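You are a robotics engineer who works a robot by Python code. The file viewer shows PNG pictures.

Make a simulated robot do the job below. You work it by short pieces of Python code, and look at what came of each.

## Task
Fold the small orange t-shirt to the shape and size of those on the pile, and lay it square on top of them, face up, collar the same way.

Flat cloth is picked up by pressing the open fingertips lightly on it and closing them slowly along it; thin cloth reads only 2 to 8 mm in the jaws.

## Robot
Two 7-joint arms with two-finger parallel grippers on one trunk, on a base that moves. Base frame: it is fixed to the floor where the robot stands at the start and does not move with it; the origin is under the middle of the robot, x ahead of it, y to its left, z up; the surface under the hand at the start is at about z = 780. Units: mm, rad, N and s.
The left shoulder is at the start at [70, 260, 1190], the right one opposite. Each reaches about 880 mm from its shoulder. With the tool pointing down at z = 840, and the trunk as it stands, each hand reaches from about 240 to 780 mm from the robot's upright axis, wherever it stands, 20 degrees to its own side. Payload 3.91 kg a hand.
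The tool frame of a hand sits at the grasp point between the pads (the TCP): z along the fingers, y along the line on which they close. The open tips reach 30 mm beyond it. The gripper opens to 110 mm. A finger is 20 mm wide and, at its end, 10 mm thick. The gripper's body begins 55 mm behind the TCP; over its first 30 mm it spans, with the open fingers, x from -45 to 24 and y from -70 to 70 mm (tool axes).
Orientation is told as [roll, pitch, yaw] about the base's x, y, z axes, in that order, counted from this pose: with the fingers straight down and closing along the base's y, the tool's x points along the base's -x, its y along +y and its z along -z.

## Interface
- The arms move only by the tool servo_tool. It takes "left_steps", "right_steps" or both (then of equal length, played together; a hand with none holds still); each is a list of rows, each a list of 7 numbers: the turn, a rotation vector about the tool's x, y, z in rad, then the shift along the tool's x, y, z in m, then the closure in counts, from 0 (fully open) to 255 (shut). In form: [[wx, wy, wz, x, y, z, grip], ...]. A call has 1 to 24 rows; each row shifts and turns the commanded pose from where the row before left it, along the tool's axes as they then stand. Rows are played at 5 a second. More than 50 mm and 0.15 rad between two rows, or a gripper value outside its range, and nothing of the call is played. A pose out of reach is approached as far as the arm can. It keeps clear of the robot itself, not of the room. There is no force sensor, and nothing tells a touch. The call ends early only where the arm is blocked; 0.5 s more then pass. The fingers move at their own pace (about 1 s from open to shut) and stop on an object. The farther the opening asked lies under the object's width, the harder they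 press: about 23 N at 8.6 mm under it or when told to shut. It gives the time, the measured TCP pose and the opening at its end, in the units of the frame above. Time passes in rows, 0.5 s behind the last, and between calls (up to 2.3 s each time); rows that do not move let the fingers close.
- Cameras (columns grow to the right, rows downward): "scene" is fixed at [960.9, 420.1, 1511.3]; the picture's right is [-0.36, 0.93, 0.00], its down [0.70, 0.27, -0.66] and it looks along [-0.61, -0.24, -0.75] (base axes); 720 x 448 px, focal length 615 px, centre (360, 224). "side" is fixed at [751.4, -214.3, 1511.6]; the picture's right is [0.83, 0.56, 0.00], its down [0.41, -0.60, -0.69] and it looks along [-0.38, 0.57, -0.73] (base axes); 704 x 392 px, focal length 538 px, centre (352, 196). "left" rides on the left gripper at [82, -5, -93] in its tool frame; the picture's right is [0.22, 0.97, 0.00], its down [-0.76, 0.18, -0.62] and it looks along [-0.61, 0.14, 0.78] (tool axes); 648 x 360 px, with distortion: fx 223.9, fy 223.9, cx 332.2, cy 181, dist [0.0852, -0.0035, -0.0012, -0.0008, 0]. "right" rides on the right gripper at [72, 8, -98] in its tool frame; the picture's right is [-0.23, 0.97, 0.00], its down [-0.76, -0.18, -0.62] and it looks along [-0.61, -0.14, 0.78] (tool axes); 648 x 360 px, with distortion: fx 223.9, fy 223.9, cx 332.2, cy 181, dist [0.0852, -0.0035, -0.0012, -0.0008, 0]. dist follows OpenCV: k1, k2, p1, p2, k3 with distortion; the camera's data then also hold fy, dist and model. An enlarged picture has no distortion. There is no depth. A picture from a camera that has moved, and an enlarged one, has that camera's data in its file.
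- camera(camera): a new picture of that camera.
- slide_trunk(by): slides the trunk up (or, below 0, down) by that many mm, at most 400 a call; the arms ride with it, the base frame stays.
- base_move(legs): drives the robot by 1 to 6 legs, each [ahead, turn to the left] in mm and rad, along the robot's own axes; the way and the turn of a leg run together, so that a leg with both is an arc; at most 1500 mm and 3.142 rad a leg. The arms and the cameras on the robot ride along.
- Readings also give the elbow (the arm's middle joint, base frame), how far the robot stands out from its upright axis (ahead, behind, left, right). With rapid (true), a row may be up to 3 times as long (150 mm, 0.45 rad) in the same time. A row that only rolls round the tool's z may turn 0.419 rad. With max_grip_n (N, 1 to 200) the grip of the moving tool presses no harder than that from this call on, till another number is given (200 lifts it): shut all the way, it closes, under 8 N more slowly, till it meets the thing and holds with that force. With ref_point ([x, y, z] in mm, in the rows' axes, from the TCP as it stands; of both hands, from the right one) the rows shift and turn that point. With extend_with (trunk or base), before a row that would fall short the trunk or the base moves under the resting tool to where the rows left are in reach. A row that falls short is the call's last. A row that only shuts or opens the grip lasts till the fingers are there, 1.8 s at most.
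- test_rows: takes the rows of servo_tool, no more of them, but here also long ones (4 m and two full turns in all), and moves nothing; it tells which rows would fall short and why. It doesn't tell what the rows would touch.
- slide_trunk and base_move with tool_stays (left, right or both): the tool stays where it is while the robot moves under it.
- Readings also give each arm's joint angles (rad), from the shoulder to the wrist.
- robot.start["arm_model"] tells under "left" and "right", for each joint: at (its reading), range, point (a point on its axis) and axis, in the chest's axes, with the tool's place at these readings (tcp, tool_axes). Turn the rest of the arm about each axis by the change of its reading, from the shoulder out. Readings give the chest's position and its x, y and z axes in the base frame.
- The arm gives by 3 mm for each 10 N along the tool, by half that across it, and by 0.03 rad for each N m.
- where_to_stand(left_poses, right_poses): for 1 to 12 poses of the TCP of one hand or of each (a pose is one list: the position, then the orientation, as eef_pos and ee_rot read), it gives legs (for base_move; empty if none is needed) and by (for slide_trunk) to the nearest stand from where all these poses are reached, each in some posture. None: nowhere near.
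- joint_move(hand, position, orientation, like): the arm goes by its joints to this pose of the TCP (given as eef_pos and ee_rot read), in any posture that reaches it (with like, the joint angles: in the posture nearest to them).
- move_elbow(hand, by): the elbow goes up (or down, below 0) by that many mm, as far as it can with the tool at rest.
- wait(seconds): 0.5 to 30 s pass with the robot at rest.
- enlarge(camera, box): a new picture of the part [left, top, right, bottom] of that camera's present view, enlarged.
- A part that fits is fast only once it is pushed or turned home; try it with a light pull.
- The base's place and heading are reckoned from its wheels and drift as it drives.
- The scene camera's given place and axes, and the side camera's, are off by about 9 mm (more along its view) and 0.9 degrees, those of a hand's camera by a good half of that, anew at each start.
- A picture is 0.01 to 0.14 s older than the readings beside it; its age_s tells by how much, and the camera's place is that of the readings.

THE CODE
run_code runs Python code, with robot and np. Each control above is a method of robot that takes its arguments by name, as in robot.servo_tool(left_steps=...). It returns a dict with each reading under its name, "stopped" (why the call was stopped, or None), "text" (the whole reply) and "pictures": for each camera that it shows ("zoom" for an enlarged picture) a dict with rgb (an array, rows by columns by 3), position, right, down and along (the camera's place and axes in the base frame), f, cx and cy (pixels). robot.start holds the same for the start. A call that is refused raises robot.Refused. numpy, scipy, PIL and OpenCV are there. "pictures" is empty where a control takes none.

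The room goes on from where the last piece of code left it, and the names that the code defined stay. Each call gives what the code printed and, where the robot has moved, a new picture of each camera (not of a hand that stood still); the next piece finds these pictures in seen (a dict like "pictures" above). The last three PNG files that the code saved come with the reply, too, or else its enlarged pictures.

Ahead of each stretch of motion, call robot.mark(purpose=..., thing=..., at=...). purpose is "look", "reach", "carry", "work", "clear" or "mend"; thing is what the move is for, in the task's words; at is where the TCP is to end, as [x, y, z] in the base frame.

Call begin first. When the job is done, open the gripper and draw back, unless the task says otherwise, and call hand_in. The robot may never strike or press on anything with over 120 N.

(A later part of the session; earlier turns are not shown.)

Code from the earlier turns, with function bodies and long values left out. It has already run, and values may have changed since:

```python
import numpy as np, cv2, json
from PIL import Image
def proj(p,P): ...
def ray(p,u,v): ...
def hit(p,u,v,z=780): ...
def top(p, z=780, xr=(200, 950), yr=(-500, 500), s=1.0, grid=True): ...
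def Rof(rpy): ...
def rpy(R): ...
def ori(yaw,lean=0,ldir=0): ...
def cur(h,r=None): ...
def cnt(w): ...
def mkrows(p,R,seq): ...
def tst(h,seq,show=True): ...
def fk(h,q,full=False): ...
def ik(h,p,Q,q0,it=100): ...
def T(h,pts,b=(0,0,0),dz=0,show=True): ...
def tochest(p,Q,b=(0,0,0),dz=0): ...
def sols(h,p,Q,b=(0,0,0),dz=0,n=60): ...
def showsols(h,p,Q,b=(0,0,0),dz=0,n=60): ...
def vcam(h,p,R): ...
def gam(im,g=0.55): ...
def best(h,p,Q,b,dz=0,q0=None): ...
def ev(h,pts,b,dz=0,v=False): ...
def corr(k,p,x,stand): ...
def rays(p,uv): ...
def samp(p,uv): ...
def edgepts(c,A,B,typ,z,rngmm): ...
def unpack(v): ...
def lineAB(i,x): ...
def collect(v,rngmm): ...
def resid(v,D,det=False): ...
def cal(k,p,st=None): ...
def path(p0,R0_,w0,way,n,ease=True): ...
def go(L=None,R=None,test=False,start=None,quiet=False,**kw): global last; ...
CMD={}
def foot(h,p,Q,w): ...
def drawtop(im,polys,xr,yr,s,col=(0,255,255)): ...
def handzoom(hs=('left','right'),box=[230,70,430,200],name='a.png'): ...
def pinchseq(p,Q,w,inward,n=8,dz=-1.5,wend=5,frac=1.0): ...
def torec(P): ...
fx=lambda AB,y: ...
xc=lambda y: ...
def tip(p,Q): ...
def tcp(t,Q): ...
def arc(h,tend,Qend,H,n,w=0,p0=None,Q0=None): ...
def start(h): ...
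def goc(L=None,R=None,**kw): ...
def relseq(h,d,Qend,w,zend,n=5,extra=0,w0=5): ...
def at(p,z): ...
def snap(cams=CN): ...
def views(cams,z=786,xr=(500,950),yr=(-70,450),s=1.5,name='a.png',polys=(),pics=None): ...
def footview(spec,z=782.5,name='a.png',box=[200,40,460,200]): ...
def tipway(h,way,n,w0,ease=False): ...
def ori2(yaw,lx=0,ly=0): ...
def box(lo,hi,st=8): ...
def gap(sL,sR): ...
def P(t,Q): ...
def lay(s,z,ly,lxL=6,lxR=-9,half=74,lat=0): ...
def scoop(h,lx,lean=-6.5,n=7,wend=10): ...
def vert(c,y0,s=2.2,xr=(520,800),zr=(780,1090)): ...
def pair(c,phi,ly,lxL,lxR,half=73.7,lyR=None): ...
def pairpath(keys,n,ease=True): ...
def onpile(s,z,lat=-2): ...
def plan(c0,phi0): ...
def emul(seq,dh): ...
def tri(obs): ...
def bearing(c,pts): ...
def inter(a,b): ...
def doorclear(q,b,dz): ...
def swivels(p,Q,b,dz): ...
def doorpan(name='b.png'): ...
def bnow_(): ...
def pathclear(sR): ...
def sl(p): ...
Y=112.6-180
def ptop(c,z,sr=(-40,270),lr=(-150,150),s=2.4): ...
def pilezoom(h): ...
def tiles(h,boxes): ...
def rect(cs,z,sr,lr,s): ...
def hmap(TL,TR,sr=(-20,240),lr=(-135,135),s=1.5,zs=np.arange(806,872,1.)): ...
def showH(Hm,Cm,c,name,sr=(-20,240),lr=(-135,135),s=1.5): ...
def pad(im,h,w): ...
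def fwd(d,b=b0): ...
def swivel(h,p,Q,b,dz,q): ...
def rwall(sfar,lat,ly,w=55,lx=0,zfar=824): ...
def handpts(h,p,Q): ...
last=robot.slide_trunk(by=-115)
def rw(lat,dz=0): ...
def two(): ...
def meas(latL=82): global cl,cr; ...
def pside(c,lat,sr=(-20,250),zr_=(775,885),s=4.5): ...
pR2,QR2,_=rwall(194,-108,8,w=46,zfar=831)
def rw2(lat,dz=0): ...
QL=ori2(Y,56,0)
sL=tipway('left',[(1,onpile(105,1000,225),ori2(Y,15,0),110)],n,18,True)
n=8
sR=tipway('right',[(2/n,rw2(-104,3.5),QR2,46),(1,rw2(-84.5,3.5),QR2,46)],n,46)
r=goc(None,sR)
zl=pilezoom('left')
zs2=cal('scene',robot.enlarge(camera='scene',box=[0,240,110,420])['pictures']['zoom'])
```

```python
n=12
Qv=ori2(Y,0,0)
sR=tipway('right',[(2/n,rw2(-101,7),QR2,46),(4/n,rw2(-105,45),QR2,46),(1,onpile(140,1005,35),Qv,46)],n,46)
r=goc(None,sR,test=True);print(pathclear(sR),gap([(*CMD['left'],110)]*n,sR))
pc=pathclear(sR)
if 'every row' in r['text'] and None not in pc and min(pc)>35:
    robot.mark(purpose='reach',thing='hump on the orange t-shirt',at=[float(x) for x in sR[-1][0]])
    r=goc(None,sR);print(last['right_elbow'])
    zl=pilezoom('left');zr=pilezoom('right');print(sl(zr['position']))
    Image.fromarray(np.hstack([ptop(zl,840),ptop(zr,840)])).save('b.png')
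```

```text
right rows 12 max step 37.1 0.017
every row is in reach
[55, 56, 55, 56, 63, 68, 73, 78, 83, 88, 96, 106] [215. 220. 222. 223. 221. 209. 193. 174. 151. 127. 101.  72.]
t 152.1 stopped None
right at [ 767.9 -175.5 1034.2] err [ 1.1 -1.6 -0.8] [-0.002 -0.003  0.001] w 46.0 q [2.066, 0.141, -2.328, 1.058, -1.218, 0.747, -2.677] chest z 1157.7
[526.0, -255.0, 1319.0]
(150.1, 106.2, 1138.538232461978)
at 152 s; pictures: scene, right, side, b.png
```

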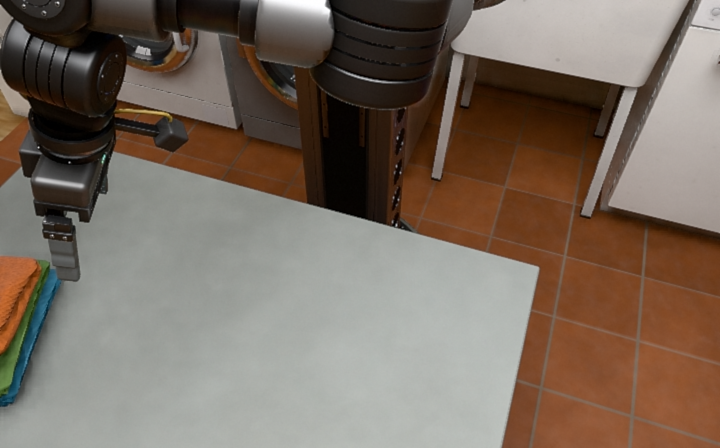

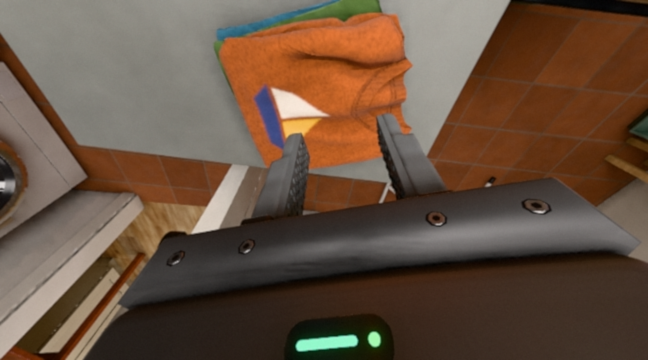

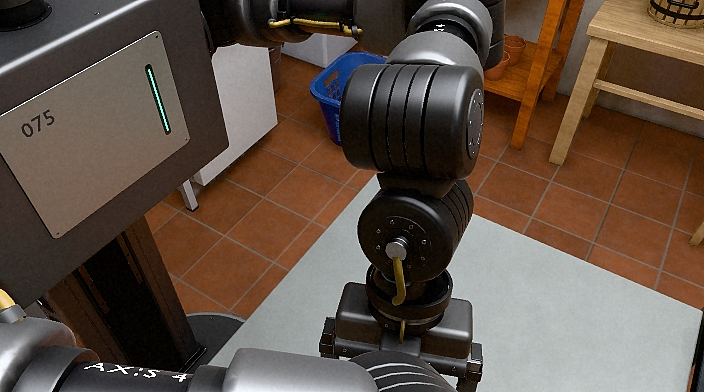

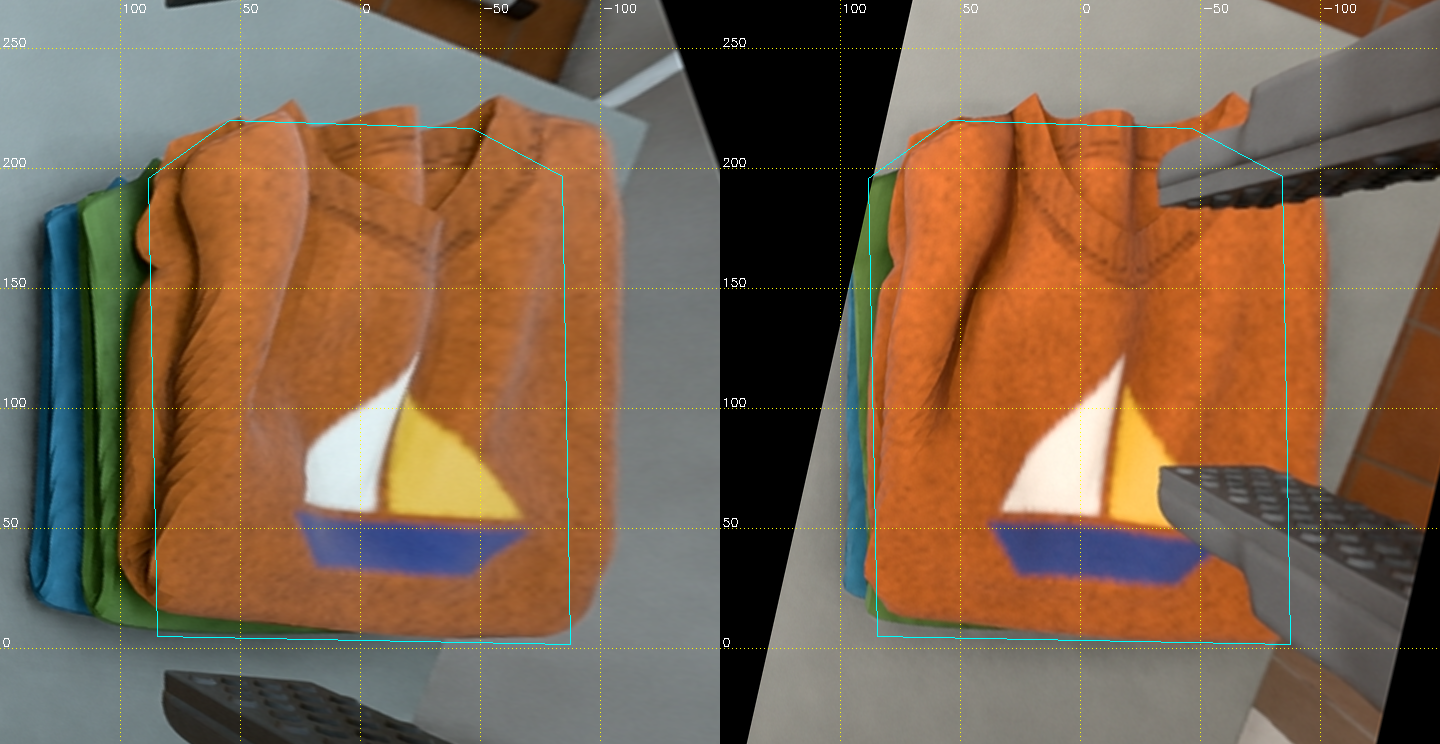

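```python
TL=tiles('left',[[245,95,385,215]]);TR=tiles('right',[[210,0,330,95],[305,0,425,95],[225,80,335,175],[310,80,420,175]])
Hm,Cm=hmap(TL,TR,zs=np.arange(806,878,1.))
showH(Hm,Cm,zr,'a.png')
Image.fromarray(zr['rgb']).resize((1296,720),Image.LANCZOS).save('b.png')
```

```text
s\lat [100, 80, 60, 40, 20, 0, -20, -40, -60, -80, -100, -120]
210 ['  -', '  -', 842, '  -', '  -', 848, '  -', '  -', '  -', '  -', '  -', '  -']
190 ['  -', 806, 858, 851, '  -', 850, '  -', '  -', '  -', '  -', '  -', '  -']
170 [816, 826, 861, 855, 850, 857, '  -', 837, '  -', '  -', '  -', '  -']
150 [847, 829, 861, 808, 853, 857, '  -', '  -', '  -', '  -', '  -', '  -']
130 [847, 809, 859, 809, '  -', '  -', '  -', 847, '  -', '  -', 841, '  -']
110 [810, 820, 858, 811, '  -', 845, 845, 855, '  -', '  -', '  -', '  -']
90 [815, 806, '  -', '  -', 839, 839, 840, '  -', '  -', '  -', '  -', '  -']
70 [818, 808, '  -', '  -', 850, 839, 838, 808, '  -', '  -', '  -', '  -']
50 [827, 844, '  -', '  -', 849, 848, 854, '  -', '  -', '  -', '  -', '  -']
30 [817, '  -', '  -', '  -', '  -', 858, '  -', '  -', '  -', '  -', '  -', '  -']
10 ['  -', 840, 841, 843, '  -', 850, 856, 858, '  -', '  -', '  -', '  -']
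at 152 s; pictures: a.png, b.png
```

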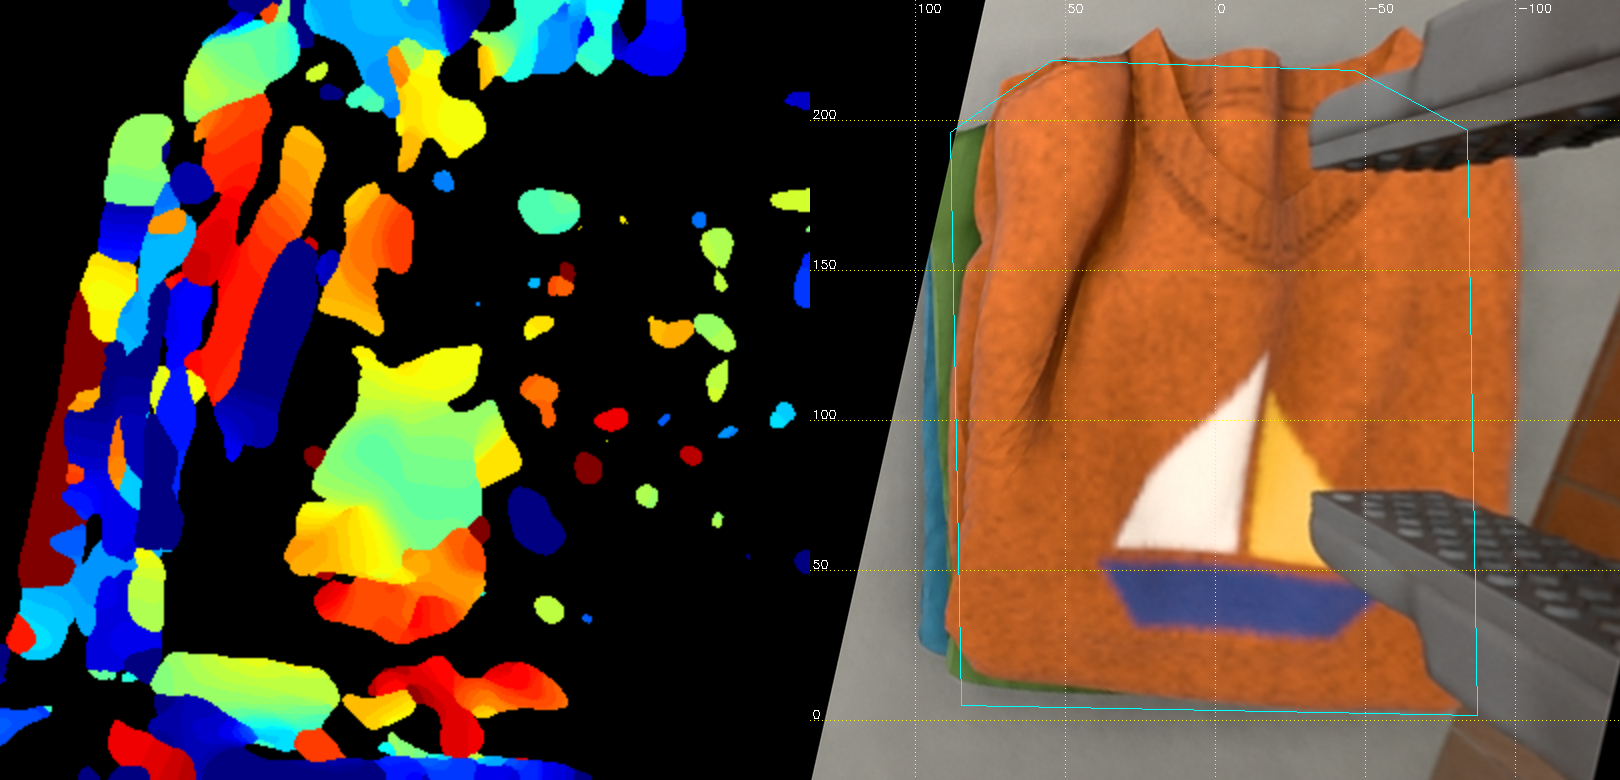

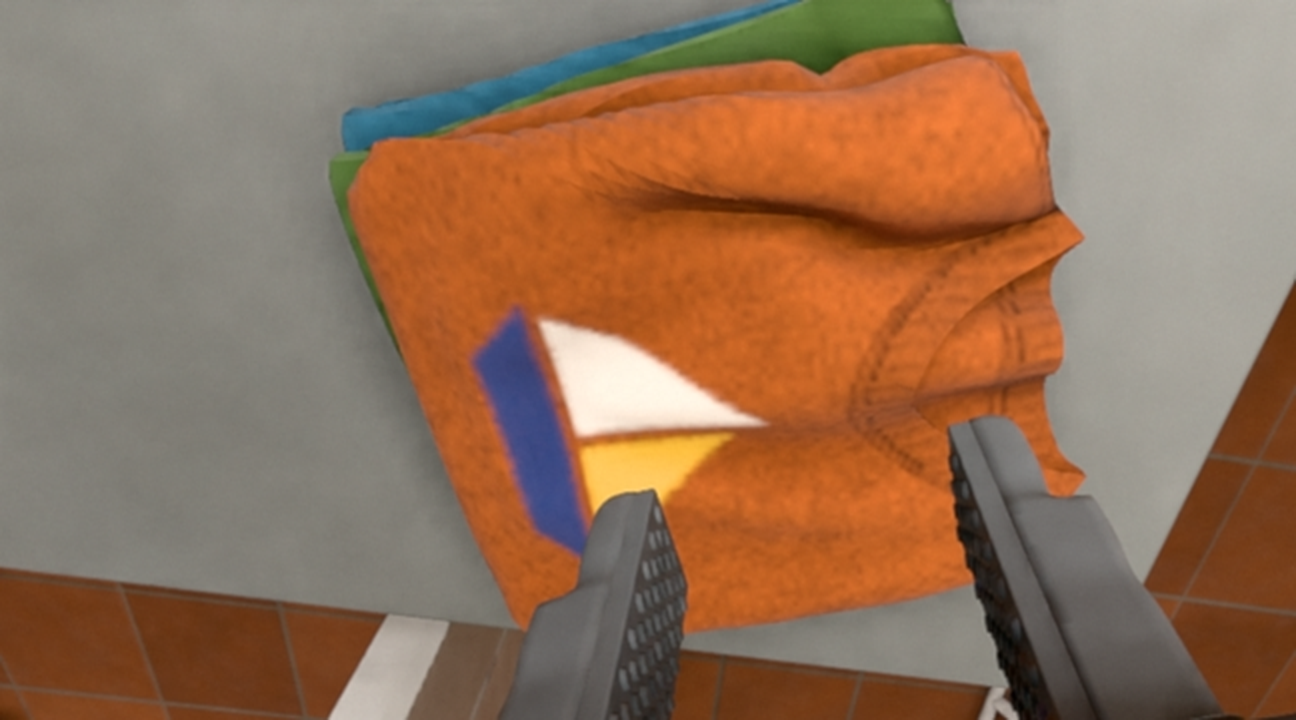

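```python
n=15
sR=tipway('right',[(5/n,onpile(168,885,47),Qv,37),(7/n,onpile(172,862,49),Qv,36),(11/n,onpile(172,848,54),Qv,36),(14/n,onpile(172,844,61),Qv,36),(1,onpile(172,844,61),Qv,36)],n,46)
r=goc(None,sR,test=True);pc=pathclear(sR);print(pc,gap([(*CMD['left'],110)]*n,sR))
if 'every row' in r['text'] and None not in pc and min(pc)>35:
    robot.mark(purpose='work',thing='smooth the hump on the orange t-shirt',at=[float(x) for x in sR[-1][0]])
    r=goc(None,sR);print(last['right_elbow'])
    zl=pilezoom('left');zs2=cal('scene',robot.enlarge(camera='scene',box=[0,240,110,420])['pictures']['zoom'])
    Image.fromarray(np.hstack([ptop(zl,840),ptop(zs2,825)])).save('b.png');print(sl(tip(*cur('right'))))
```

```text
right rows 15 max step 32.3 0.0
every row is in reach
[105, 107, 111, 116, 119, 123, 125, 126, 126, 126, 127, 127, 128, 129, 129] [62. 61. 70. 73. 69. 66. 65. 64. 64. 63. 62. 61. 59. 58. 58.]
t 155.4 stopped None
right at [ 787.9 -138.8  873.8] err [ 1.5 -1.2 -0.2] [-0.001  0.002  0.   ] w 35.9 q [1.759, 0.049, -2.351, 0.899, -1.037, 0.609, -2.59] chest z 1157.7
[560.0, -220.0, 1207.0]
(172.9, 59.3, 843.8000599999799)
at 155 s; pictures: scene, right, side, b.png
```

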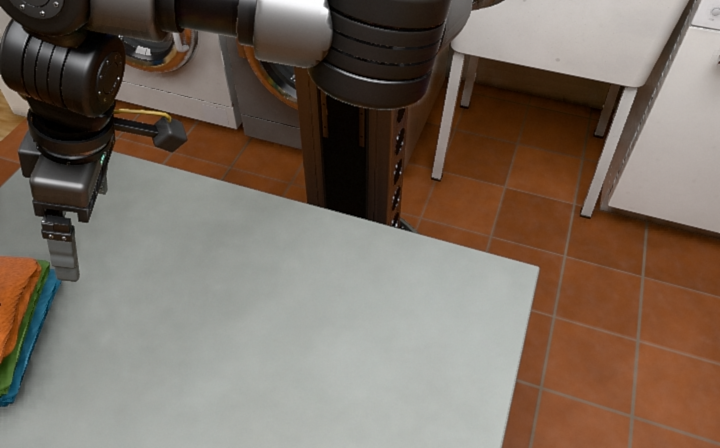

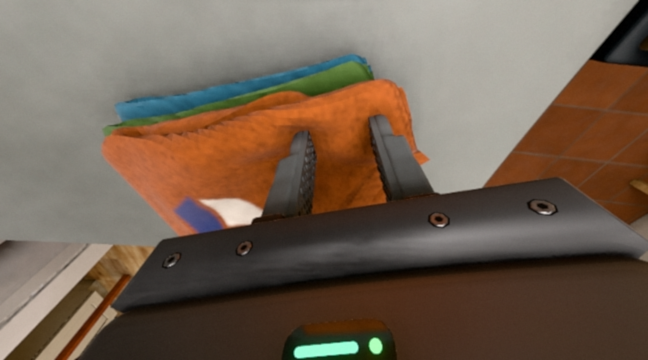

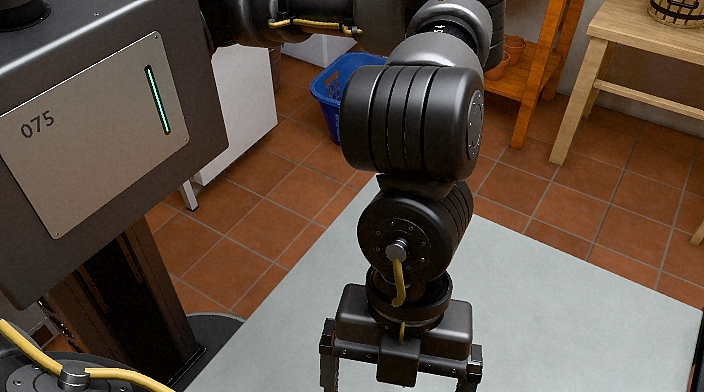

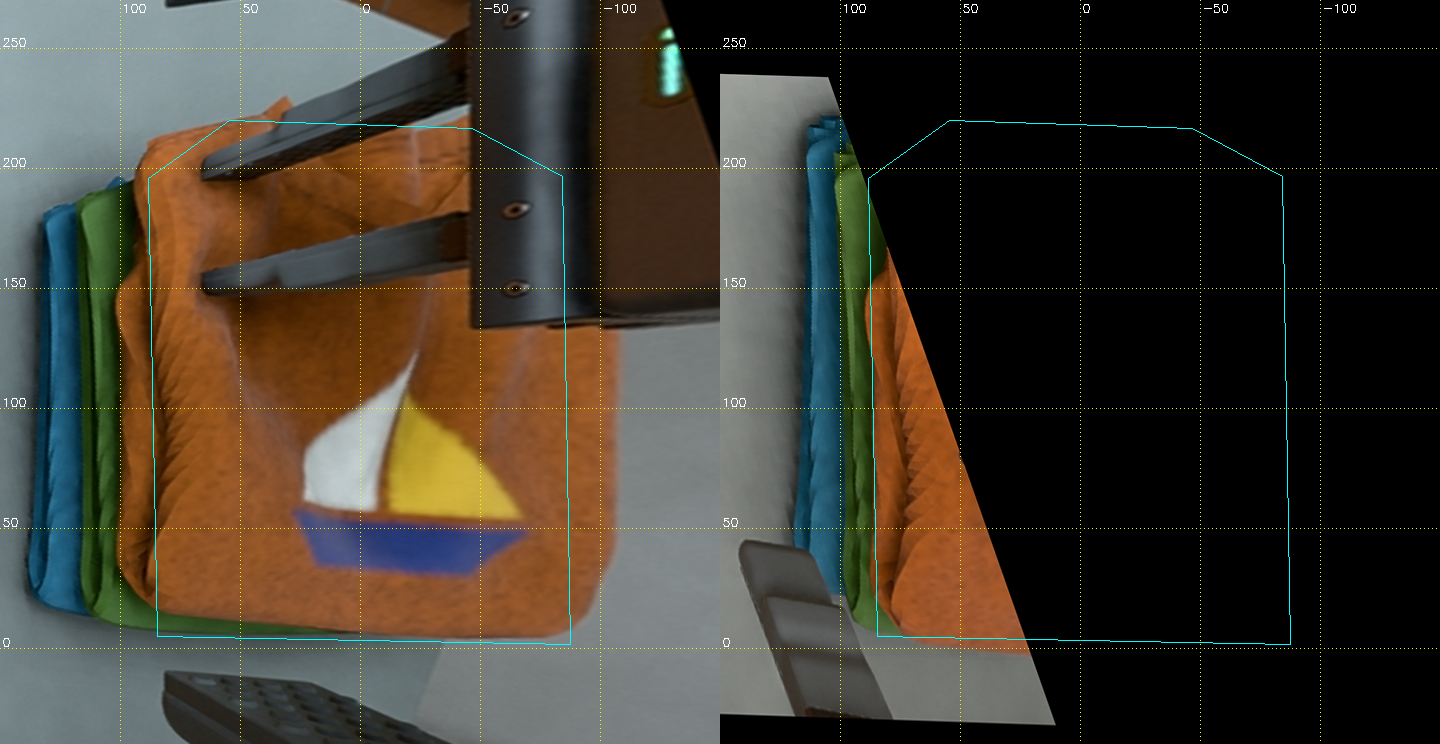

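```python
n=9
sR=tipway('right',[(2/n,onpile(172,862,61),Qv,36),(3.5/n,onpile(168,895,58),Qv,36),(1,onpile(115,1020,35),Qv,110)],n,36)
r=goc(None,sR,test=True);pc=pathclear(sR);print(pc,gap([(*CMD['left'],110)]*n,sR))
if 'every row' in r['text'] and None not in pc and min(pc)>35:
    robot.mark(purpose='clear',thing='orange t-shirt',at=[float(x) for x in sR[-1][0]])
    r=goc(None,sR);print(last['right_elbow'])
    zl=pilezoom('left');zr=pilezoom('right');print(sl(zr['position']))
    Image.fromarray(np.hstack([ptop(zl,840),ptop(zr,840)])).save('b.png')
    Image.fromarray(np.vstack([zl['rgb'],zr['rgb']])).resize((972,1080),Image.LANCZOS).save('a.png')
```

```text
right rows 9 max step 27.7 0.0
every row is in reach
[129, 128, 125, 120, 114, 107, 99, 91, 84] [56. 55. 58. 65. 59. 51. 54. 65. 68.]
t 157.7 stopped None
right at [ 744.6 -184.5 1049.8] err [ 0.9 -1.  -0.2] [-0.001 -0.006 -0.002] w 110.0 q [2.114, 0.227, -2.248, 1.201, -1.26, 0.677, -2.634] chest z 1158.0
[514.0, -285.0, 1335.0]
(125.3, 106.7, 1154.244652640316)
at 158 s; pictures: scene, right, side, b.png, a.png
```

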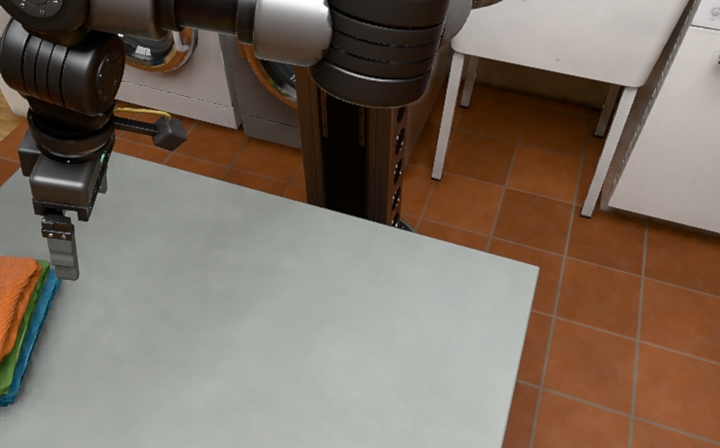

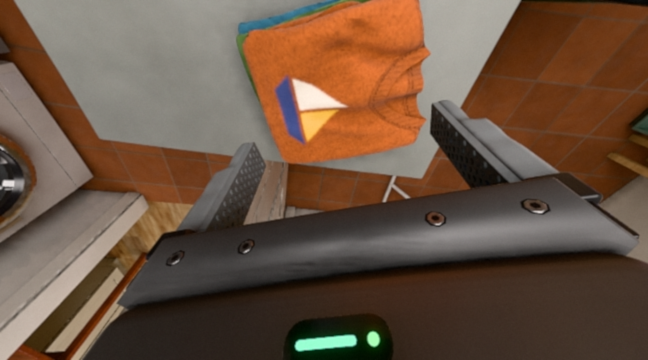

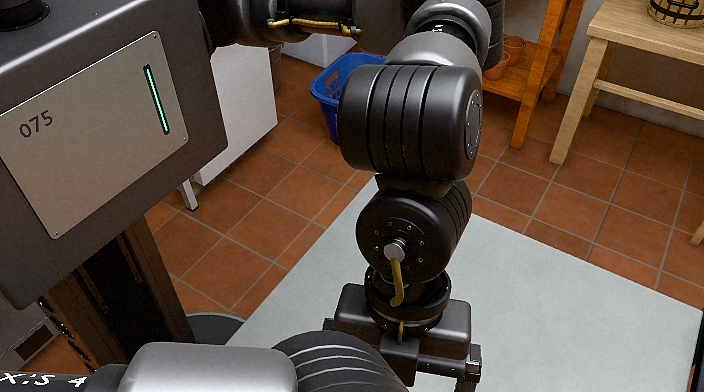

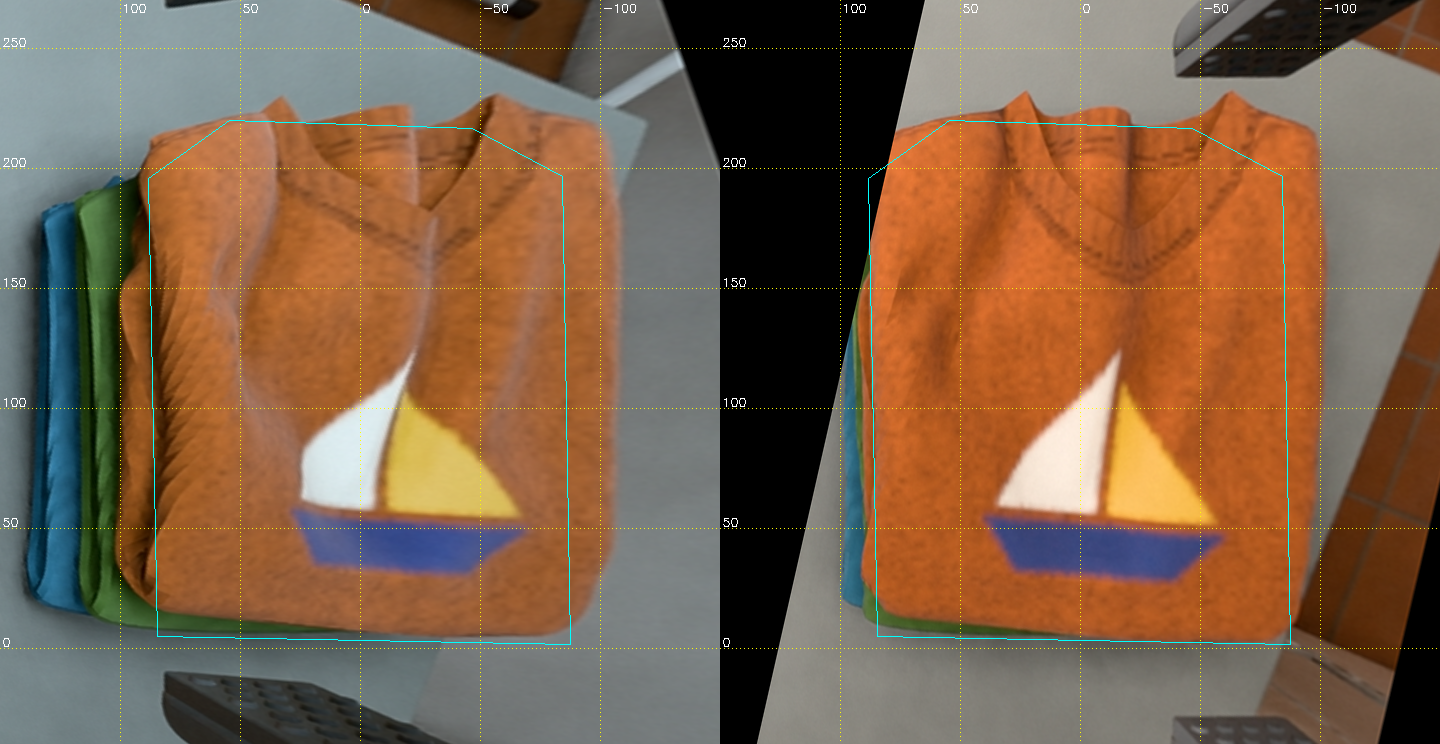

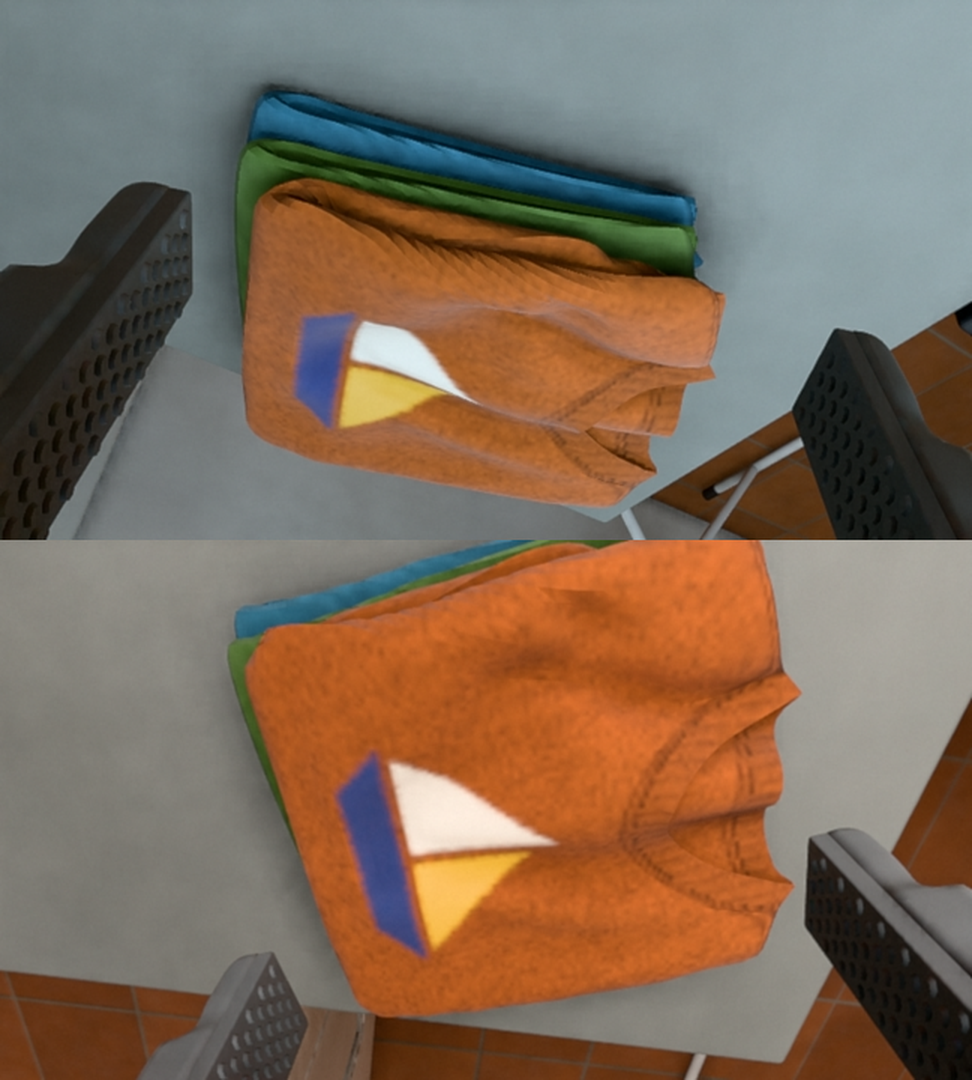

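```python
c=cal('right',robot.enlarge(camera='right',box=[180,130,400,240])['pictures']['zoom']);im=gam(c['rgb'],0.8).copy()
for (x,y) in((582,-426),(622,-426)):
    uv=proj(c,np.array([[x,y,z] for z in np.arange(300,1100,12.)]))
    for u,v in uv:
        if 0<=u<im.shape[1] and 0<=v<im.shape[0]:cv2.circle(im,(int(u),int(v)),1,(0,255,255),-1)
Image.fromarray(im).resize((1296,720)).save('a.png')
print(last['left_gripper_width'],last['right_gripper_width'],sl(tip(*cur('left'))),sl(tip(*cur('right'))))
```

```text
109.6 110.0 (105.3, 224.1, 999.8393821732114) (115.6, 33.6, 1019.8005099974299)
at 158 s; pictures: a.png
```

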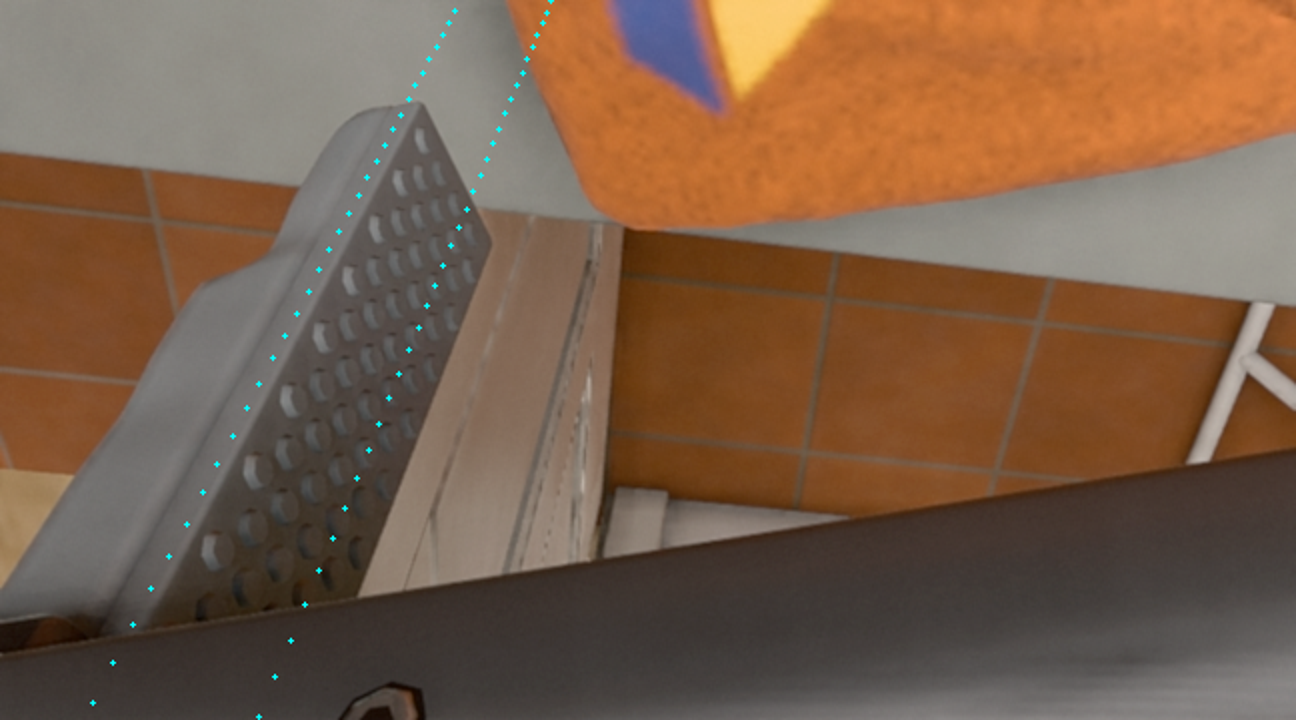

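Request:
hand_in()

```text
Handed in.
```

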